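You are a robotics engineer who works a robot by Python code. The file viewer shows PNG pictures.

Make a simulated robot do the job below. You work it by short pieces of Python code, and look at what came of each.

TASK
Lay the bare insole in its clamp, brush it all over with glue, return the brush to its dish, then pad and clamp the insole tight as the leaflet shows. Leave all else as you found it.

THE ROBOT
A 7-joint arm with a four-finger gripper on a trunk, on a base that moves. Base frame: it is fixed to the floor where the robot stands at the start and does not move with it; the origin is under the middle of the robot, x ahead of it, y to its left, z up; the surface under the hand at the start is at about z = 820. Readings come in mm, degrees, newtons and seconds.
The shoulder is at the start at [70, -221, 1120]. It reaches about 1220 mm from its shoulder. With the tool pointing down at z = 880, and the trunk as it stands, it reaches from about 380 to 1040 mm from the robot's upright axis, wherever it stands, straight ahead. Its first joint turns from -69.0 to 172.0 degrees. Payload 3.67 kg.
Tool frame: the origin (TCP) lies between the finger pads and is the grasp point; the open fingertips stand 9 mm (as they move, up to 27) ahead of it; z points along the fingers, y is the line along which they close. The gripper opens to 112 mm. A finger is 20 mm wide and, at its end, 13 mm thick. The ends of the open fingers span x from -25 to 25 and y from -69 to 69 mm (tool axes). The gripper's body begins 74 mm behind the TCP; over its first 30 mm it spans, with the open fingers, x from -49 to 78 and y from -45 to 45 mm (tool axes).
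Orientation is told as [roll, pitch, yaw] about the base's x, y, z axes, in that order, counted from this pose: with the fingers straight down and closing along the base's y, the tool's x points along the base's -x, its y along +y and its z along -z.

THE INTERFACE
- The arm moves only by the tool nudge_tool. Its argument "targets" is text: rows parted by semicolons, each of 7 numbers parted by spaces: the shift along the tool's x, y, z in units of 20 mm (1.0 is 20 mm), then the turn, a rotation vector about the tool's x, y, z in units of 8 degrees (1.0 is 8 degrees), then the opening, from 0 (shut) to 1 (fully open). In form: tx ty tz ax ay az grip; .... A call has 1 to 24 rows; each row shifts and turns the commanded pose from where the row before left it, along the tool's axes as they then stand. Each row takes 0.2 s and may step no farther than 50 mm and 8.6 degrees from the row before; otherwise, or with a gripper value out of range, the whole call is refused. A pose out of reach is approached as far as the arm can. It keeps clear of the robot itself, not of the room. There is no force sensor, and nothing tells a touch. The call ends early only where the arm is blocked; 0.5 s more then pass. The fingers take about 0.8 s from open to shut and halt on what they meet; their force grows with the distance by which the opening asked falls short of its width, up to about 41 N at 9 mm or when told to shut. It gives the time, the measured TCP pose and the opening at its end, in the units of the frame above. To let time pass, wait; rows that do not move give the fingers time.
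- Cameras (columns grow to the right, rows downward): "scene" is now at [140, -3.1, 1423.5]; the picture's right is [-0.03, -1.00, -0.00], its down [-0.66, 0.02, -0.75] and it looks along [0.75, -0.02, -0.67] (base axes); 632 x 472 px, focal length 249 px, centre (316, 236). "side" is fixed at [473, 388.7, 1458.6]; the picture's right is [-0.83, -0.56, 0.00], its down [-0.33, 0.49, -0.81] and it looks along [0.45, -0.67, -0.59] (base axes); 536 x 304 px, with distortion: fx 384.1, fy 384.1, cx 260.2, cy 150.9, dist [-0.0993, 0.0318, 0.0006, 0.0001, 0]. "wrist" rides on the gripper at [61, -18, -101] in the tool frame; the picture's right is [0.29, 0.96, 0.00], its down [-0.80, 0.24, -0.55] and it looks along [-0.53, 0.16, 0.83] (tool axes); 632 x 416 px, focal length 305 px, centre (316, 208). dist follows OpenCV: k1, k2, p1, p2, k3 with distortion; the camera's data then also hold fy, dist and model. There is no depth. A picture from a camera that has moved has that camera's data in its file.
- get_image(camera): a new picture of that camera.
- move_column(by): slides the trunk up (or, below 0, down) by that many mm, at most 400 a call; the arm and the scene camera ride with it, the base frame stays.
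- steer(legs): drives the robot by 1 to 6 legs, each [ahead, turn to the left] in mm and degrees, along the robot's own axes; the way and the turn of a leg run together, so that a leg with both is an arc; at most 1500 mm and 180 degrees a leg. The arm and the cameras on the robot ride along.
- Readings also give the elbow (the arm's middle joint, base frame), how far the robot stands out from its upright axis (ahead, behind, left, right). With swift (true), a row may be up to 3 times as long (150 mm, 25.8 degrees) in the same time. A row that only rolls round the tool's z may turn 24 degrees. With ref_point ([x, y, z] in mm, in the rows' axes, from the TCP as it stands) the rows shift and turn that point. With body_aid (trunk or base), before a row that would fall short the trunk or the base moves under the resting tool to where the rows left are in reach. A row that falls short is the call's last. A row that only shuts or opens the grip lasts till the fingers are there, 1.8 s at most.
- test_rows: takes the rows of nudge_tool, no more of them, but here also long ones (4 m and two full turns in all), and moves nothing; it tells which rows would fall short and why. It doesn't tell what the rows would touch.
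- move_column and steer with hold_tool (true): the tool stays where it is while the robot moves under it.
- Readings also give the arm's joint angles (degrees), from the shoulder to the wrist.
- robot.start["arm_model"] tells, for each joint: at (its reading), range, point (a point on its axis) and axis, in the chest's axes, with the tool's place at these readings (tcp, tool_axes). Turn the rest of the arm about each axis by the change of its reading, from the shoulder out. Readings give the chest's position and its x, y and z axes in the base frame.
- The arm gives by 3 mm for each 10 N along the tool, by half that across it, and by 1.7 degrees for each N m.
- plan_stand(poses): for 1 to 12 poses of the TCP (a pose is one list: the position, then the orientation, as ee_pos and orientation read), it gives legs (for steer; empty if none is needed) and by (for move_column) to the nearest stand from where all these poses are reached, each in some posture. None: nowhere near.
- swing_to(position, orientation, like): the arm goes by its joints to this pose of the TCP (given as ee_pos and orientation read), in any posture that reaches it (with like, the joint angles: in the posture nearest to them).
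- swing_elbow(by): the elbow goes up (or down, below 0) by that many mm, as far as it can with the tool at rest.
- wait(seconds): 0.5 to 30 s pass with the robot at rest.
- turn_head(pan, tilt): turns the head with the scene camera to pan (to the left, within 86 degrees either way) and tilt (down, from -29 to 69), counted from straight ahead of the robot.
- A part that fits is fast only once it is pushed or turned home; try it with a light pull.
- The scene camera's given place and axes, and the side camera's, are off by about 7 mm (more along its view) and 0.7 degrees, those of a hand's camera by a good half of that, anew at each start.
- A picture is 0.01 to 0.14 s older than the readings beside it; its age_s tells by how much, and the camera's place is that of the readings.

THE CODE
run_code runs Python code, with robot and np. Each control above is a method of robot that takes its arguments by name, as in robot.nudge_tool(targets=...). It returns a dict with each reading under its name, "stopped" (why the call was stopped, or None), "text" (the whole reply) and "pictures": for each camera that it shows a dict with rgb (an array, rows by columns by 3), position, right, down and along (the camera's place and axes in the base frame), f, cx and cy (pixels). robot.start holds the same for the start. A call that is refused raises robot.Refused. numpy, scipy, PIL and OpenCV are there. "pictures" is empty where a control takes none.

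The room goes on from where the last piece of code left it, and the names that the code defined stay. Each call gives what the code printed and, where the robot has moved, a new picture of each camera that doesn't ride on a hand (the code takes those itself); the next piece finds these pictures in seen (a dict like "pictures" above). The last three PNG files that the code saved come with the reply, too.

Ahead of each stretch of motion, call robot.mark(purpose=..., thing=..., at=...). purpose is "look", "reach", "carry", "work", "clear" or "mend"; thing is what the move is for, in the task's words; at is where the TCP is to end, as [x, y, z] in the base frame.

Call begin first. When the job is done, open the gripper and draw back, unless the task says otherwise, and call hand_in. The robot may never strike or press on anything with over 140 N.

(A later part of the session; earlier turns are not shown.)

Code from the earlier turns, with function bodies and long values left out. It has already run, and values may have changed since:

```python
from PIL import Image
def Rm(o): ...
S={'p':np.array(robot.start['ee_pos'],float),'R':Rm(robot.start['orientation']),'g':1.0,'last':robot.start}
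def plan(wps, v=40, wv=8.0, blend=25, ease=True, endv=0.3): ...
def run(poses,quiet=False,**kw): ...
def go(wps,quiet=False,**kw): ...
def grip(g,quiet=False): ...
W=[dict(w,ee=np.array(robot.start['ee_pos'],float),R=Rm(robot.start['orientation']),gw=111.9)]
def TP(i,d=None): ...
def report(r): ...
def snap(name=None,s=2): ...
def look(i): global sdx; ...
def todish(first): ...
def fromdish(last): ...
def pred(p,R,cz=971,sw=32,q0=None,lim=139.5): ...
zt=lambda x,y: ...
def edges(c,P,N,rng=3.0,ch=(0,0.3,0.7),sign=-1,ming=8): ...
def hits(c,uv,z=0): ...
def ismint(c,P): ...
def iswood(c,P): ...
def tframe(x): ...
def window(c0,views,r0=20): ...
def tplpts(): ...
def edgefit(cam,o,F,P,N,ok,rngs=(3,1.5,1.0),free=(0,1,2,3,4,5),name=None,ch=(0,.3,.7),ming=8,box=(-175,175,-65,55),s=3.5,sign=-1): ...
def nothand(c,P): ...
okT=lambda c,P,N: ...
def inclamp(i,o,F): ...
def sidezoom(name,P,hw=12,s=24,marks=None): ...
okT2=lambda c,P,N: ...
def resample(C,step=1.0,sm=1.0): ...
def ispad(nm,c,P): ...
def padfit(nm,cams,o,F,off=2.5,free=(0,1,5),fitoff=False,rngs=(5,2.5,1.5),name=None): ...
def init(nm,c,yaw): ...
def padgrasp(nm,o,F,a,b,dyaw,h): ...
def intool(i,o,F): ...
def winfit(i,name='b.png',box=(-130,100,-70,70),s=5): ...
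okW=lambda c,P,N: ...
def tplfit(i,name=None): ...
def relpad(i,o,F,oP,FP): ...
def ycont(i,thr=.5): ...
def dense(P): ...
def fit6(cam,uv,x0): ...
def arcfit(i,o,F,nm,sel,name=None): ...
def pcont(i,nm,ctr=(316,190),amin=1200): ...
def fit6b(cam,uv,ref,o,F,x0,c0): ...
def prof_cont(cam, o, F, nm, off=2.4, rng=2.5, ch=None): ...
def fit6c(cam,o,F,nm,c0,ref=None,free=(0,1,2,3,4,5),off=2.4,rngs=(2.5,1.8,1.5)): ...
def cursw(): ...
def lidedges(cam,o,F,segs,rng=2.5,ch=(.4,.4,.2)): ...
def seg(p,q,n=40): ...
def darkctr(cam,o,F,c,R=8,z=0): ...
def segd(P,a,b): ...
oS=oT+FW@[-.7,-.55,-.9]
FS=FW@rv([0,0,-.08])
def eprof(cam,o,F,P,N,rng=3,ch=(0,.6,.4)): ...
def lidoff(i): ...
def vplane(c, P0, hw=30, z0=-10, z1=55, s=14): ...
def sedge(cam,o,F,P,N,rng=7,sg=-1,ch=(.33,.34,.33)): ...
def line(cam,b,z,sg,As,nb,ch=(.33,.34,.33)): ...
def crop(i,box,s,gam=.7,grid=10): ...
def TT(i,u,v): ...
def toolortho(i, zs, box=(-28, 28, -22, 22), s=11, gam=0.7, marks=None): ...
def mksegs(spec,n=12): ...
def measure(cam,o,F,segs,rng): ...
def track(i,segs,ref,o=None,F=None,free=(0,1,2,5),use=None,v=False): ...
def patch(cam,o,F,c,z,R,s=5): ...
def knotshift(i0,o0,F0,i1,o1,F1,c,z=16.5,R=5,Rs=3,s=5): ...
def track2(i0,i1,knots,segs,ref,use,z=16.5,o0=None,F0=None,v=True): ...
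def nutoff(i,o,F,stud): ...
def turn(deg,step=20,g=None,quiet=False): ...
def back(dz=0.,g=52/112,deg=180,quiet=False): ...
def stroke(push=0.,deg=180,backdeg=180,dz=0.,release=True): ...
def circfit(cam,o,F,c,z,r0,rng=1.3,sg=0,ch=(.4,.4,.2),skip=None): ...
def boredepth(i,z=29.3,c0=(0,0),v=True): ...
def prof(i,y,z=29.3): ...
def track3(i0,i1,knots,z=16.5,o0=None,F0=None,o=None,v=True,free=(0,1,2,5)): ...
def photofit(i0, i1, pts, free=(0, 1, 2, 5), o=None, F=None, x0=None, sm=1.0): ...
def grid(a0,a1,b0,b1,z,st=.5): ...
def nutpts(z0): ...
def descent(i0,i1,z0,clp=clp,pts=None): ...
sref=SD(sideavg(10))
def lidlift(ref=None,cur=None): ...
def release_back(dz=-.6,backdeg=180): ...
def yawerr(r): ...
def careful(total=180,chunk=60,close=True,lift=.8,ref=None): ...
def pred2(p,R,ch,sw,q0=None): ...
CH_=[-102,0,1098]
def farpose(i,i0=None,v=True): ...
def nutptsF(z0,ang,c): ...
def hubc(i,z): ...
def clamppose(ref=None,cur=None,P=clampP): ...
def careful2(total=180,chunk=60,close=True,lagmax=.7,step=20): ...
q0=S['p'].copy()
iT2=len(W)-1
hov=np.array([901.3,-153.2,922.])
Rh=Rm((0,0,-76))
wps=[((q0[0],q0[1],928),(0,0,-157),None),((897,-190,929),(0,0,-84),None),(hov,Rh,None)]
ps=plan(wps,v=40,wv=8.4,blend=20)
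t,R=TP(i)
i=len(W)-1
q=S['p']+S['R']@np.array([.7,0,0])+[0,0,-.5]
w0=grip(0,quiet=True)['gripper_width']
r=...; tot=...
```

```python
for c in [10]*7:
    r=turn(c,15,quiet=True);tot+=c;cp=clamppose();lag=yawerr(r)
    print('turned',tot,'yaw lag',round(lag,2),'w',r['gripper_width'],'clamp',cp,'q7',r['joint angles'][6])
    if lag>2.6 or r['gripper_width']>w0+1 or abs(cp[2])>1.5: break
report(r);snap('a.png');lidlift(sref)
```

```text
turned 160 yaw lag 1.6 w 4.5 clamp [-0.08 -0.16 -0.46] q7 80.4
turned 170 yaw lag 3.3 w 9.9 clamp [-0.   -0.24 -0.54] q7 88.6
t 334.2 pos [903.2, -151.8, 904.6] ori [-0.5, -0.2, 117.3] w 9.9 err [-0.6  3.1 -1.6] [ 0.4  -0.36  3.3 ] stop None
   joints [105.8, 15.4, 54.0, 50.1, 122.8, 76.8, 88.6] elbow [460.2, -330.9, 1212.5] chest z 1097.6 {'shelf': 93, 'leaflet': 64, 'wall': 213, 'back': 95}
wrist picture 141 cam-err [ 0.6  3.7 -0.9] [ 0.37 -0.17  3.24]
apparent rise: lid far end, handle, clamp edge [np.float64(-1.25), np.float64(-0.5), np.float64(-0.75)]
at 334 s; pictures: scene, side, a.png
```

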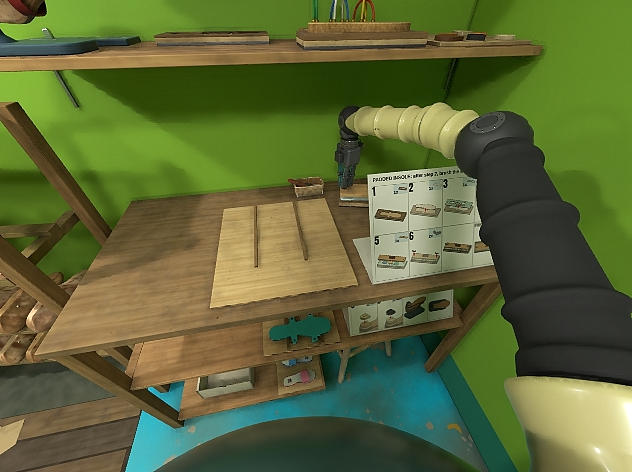

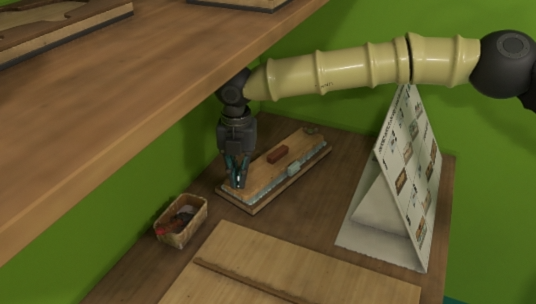

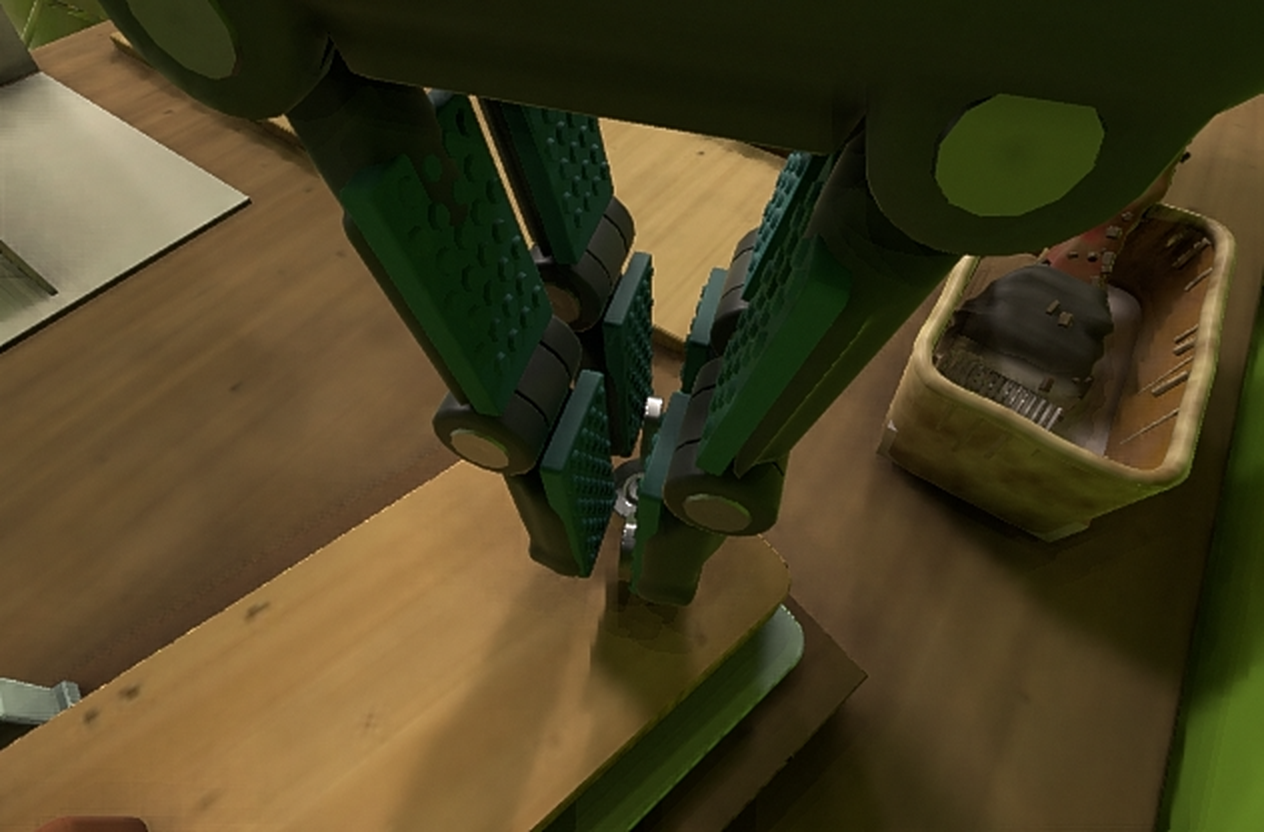

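```python
q0=S['p'].copy()
robot.mark(purpose='clear',thing='first wing nut',at=[760,-40,950])
grip(48/112);snap('a.png');iT1=len(W)-1
Image.fromarray(np.concatenate([toolortho(k,[29.3],(-14,14,-14,14),20) for k in (iT2,iT1)],1)).save('b.png')
sidezoom('c.png',oS+FS@[0,0,20],hw=65,s=8)
```

```text
t 335.0 pos [903.1, -153.8, 905.7] ori [-0.4, -0.1, 114.4] w 48.5 err [-0.7  1.1 -0.5] [ 0.26 -0.32  0.4 ] stop None
   joints [105.9, 15.4, 53.6, 50.2, 123.1, 76.6, 91.5] elbow [463.2, -331.2, 1215.1] chest z 1097.6 {'shelf': 93, 'leaflet': 64, 'wall': 213, 'back': 95}
wrist picture 142 cam-err [-0.8  2.8 -0. ] [ 0.39 -0.25  0.33]
at 335 s; pictures: scene, side, a.png, b.png, c.png
```

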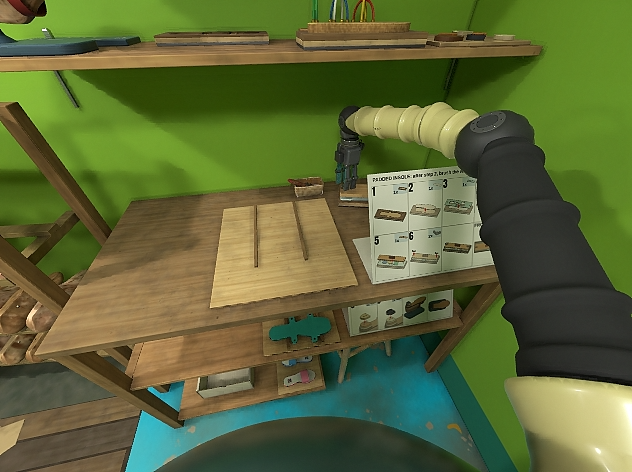

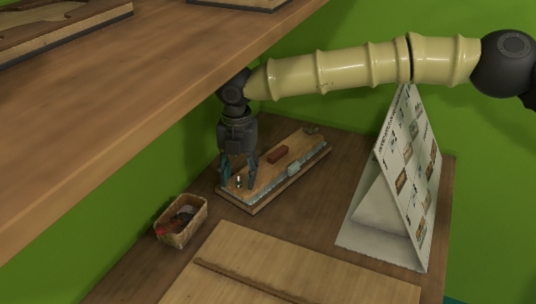

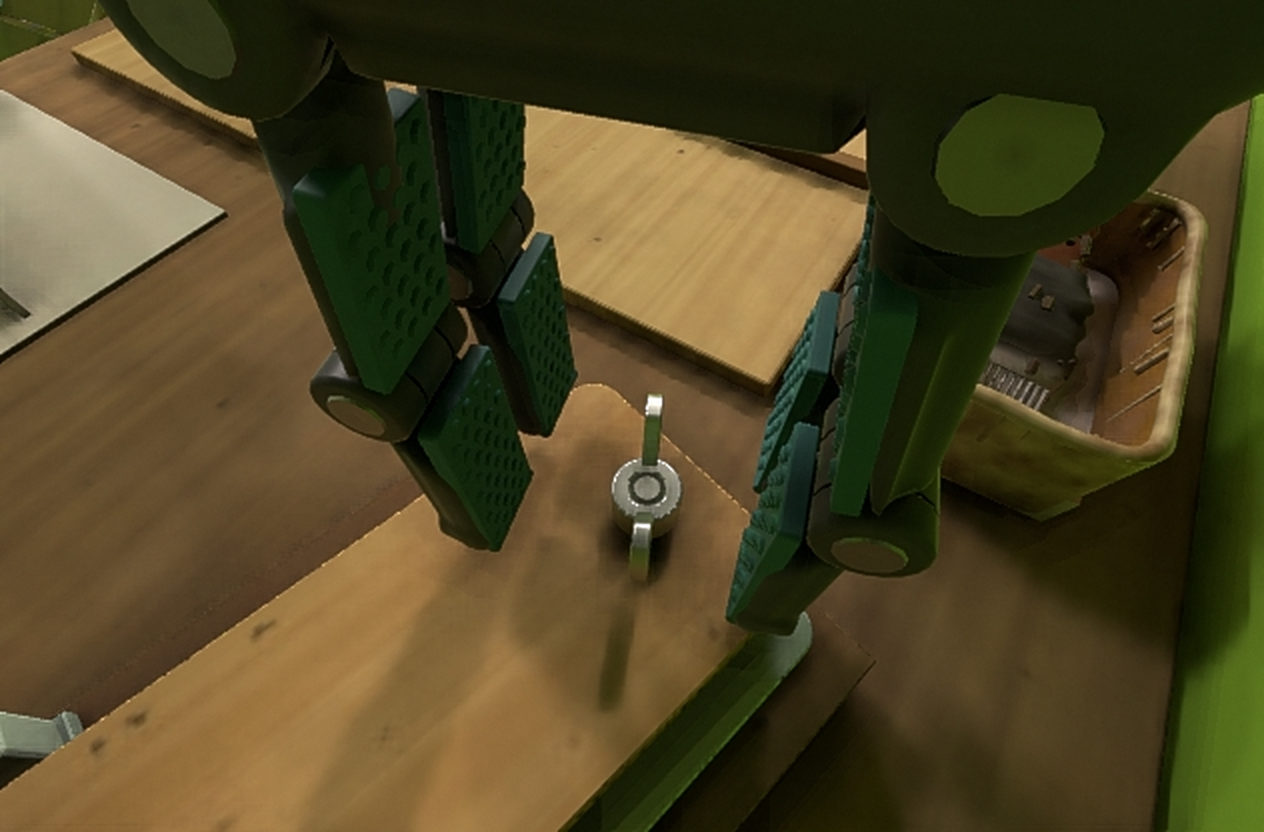

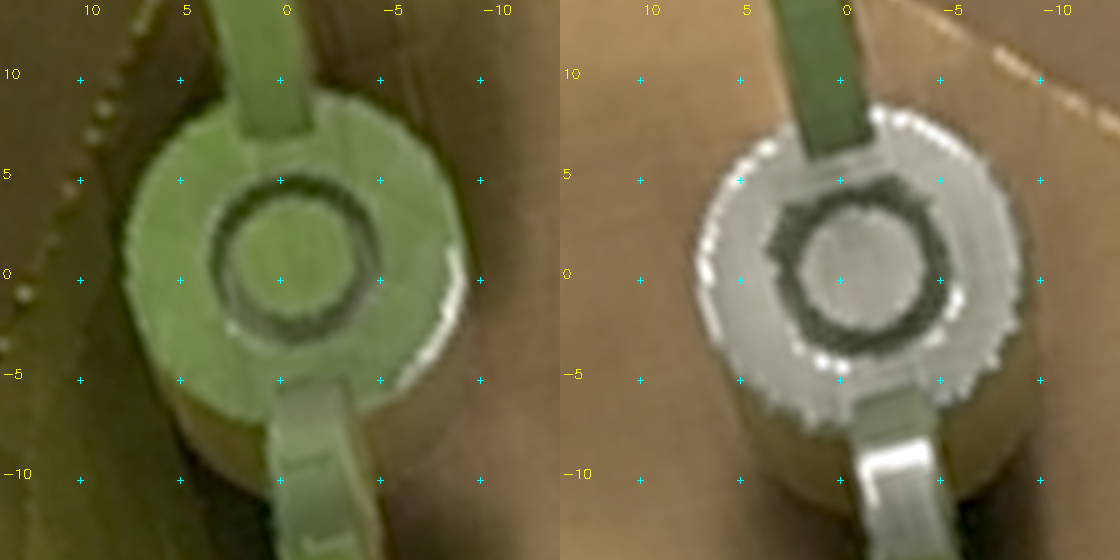

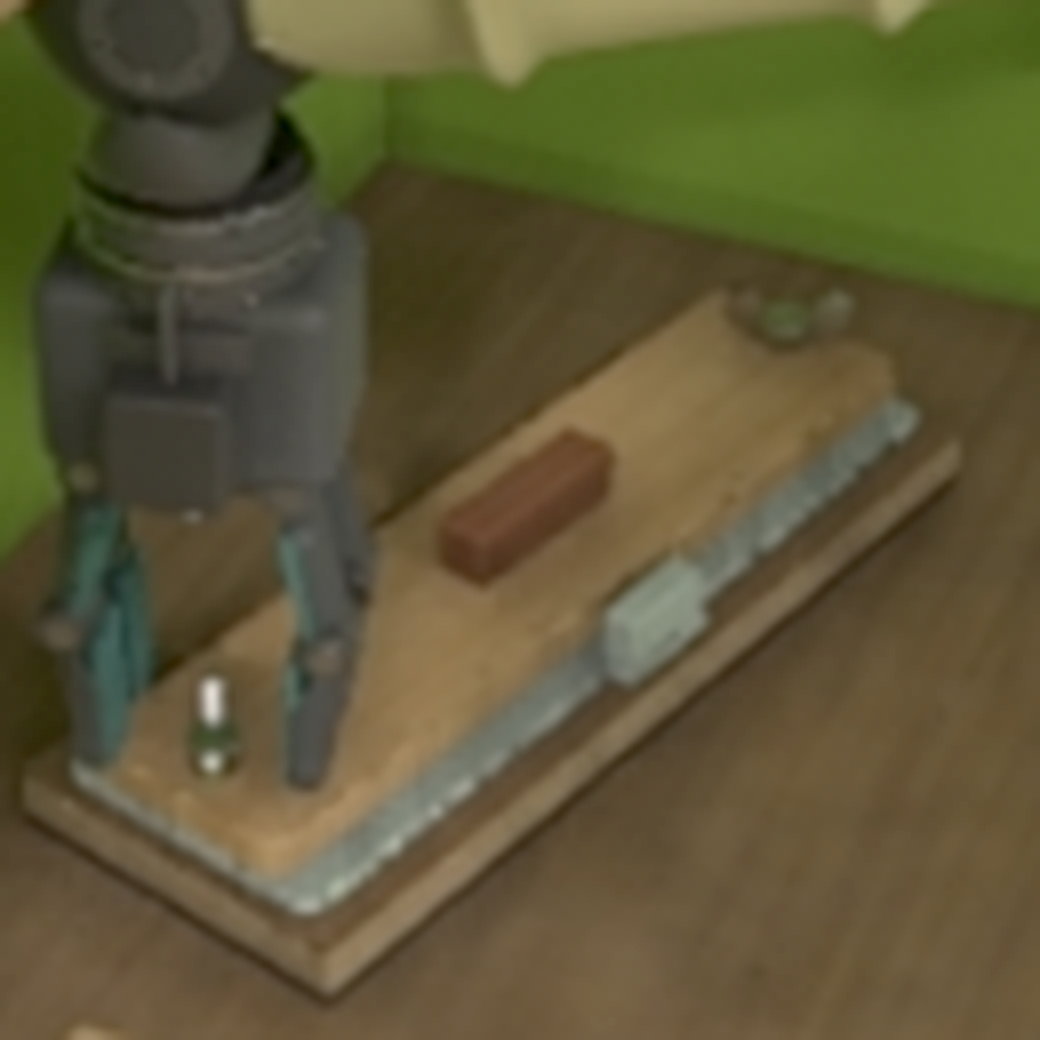

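```python
import inspect
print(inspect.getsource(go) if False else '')
print(S['p'], S['g'])
R0=S['R'].copy()
print(np.round(R0,3))
try:
    sw=cursw()
    print('sw',sw)
    for p in ([903.8,-154.9,906.2],[903.8,-154.9,930],[850,-105,934],[790,-55,938],[740,-25,945],[700,0,950]):
        q,c=pred2(np.array(p,float),R0,CH_,sw)
        print(p,np.round(q,1),c)
except Exception as e:
    print('err',repr(e))
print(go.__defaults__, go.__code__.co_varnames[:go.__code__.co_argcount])
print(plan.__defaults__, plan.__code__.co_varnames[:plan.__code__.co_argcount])
```

```text
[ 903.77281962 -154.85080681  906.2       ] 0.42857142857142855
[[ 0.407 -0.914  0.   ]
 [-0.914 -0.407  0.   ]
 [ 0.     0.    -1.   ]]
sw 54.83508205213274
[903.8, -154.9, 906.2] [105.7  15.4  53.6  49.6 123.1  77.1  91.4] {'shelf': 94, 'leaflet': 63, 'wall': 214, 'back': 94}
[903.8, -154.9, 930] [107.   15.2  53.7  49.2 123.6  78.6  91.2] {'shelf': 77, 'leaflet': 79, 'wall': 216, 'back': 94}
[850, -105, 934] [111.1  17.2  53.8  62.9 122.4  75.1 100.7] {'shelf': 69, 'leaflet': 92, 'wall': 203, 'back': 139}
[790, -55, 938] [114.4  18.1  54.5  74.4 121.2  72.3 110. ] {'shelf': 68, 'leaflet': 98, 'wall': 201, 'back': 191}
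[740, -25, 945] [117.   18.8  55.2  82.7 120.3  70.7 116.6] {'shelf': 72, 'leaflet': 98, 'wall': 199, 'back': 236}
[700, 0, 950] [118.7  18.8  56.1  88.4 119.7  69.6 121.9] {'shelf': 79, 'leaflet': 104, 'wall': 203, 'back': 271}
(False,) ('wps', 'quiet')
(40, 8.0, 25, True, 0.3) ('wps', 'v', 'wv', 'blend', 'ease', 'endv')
at 335 s; pictures: none, as the robot has not moved
```

```python
robot.mark(purpose='clear', thing='wing nut', at=[720,-15,950])
R0=S['R'].copy()
r=go([(np.array([903.8,-154.9,934.0]),None,None),(np.array([810,-72,942.0]),None,1.0),(np.array([720,-15,950.0]),None,1.0)],v=30,blend=15)
print(r['text'] if isinstance(r,dict) else r)
```

```text
t 337.6 pos [718.1, -13.9, 946.4] ori [-0.1, -0.1, 114.1] w 110.1 err [-1.9  1.1 -3.6] [ 4.000e-02 -1.600e-01  1.141e+02] stop None
   joints [119.4, 18.0, 53.5, 85.7, 122.1, 68.7, 118.1] elbow [418.1, -356.5, 1330.5] chest z 1097.6 {'shelf': 71, 'leaflet': 105, 'wall': 208, 'back': 254}
time_s: 337.6
ee_pos: [718.1, -13.9, 946.4]
orientation: [-0.1, -0.1, 114.1]
gripper_width: 110.1
joint angles: [119.4, 18.0, 53.5, 85.7, 122.1, 68.7, 118.1]
elbow: [418.1, -356.5, 1330.5]
joints allow a turn about the tool's z of: [80.0, -290.0]
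trunk travel left (down, up): [-544.0, 296.0]
robot x, y, heading: [-103.4, -2.4, 0.1]
stands out: [901.0, 280.0, 300.0, 450.0]
chest position: [-101.5, -0.4, 1097.6]
chest axes: [[1.0, -0.0017, -0.0003], [0.0017, 1.0, 0.0003], [0.0003, -0.0003, 1.0]]
head pan, tilt: [-1.5, 41.7]
at 338 s; pictures: scene, side
```

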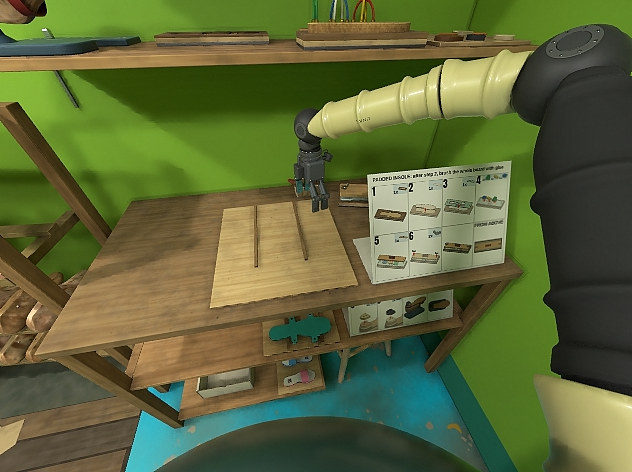

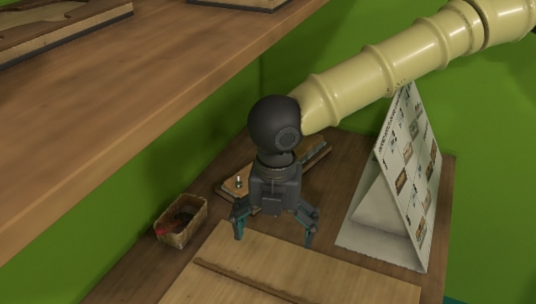

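```python
from PIL import Image
w=robot.get_image(camera='wrist')['pictures']['wrist']['rgb']
Image.fromarray(w).resize((1264,832),Image.LANCZOS).save('fw.png')
s=robot.get_image(camera='scene')['pictures']['scene']['rgb']
Image.fromarray(s[150:300,270:530]).resize((1300,750),Image.LANCZOS).save('fs.png')
d=robot.get_image(camera='side')['pictures']['side']['rgb']
Image.fromarray(d[110:280,130:400]).resize((1350,850),Image.LANCZOS).save('fd.png')
```

```text
at 338 s; pictures: fw.png, fs.png, fd.png
```

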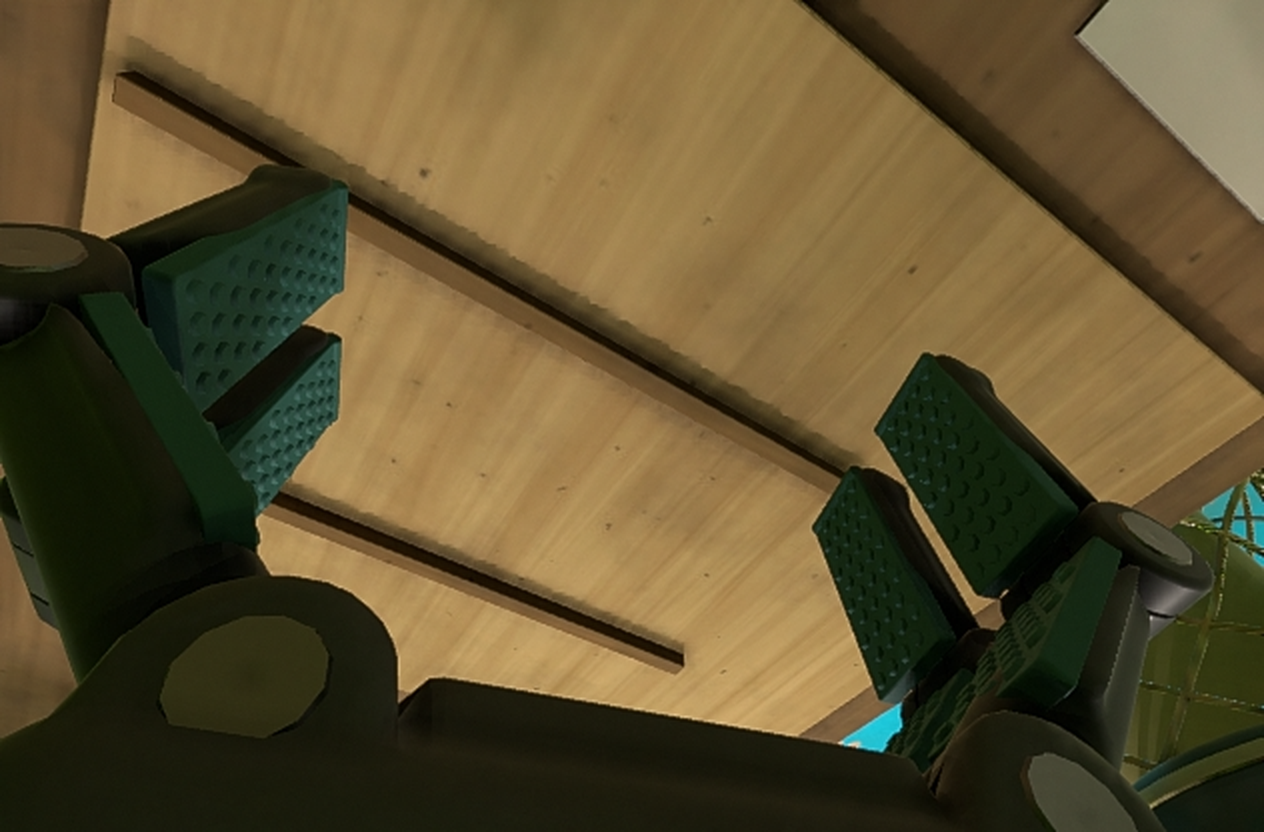

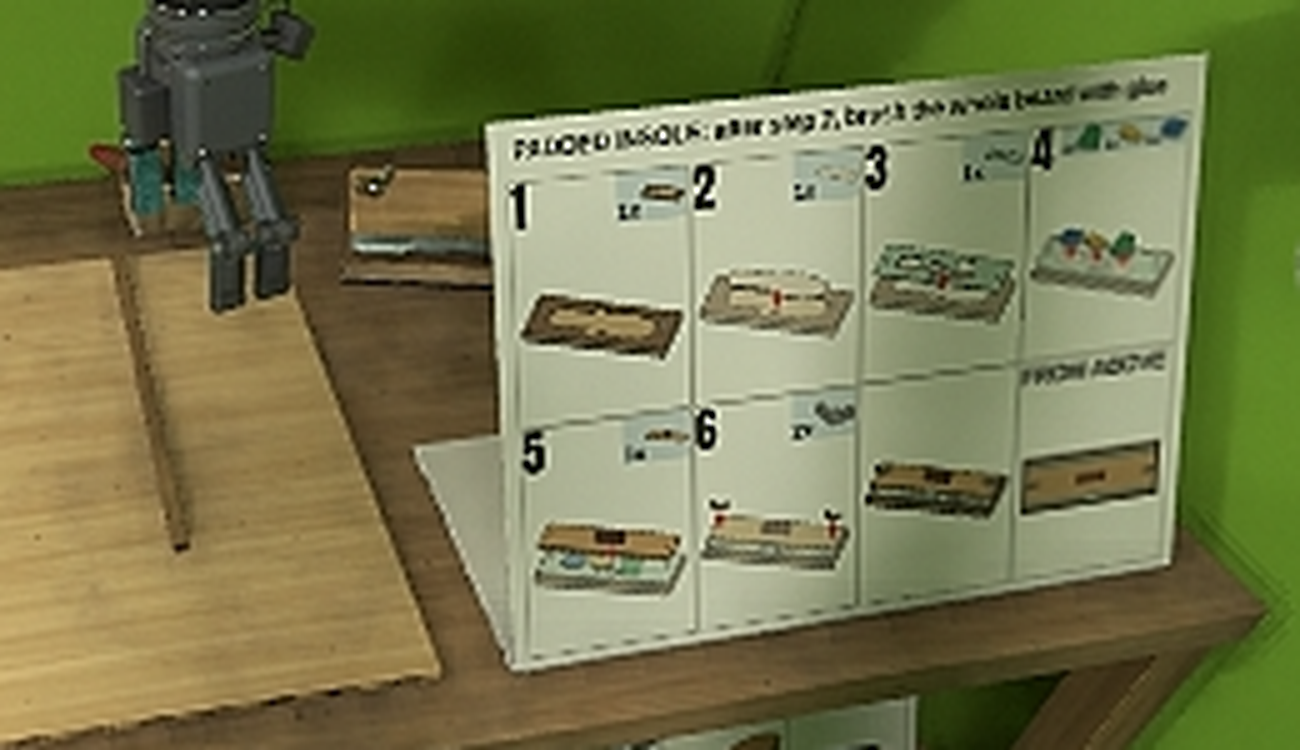

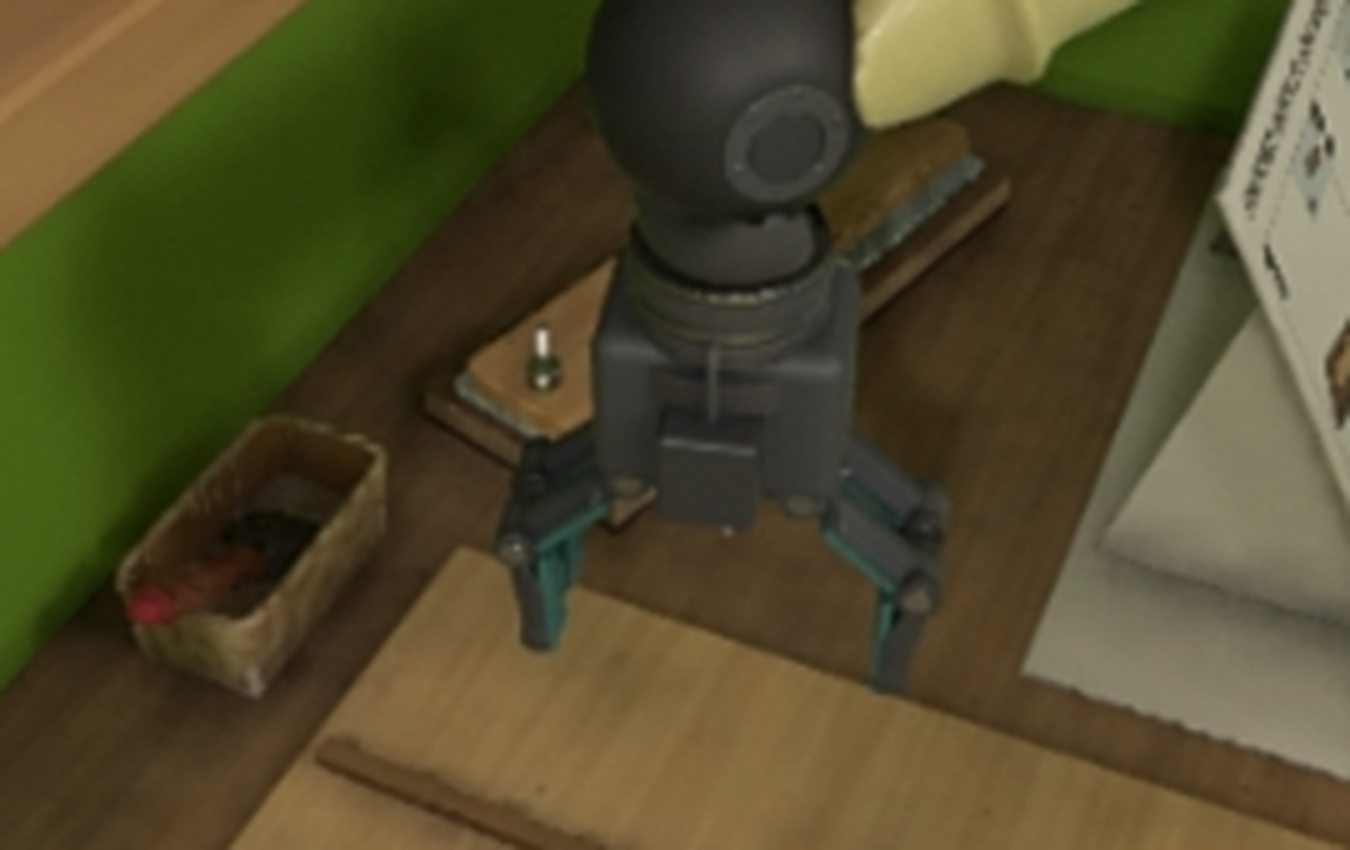

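Request:
hand_in()

```text
Handed in.
```

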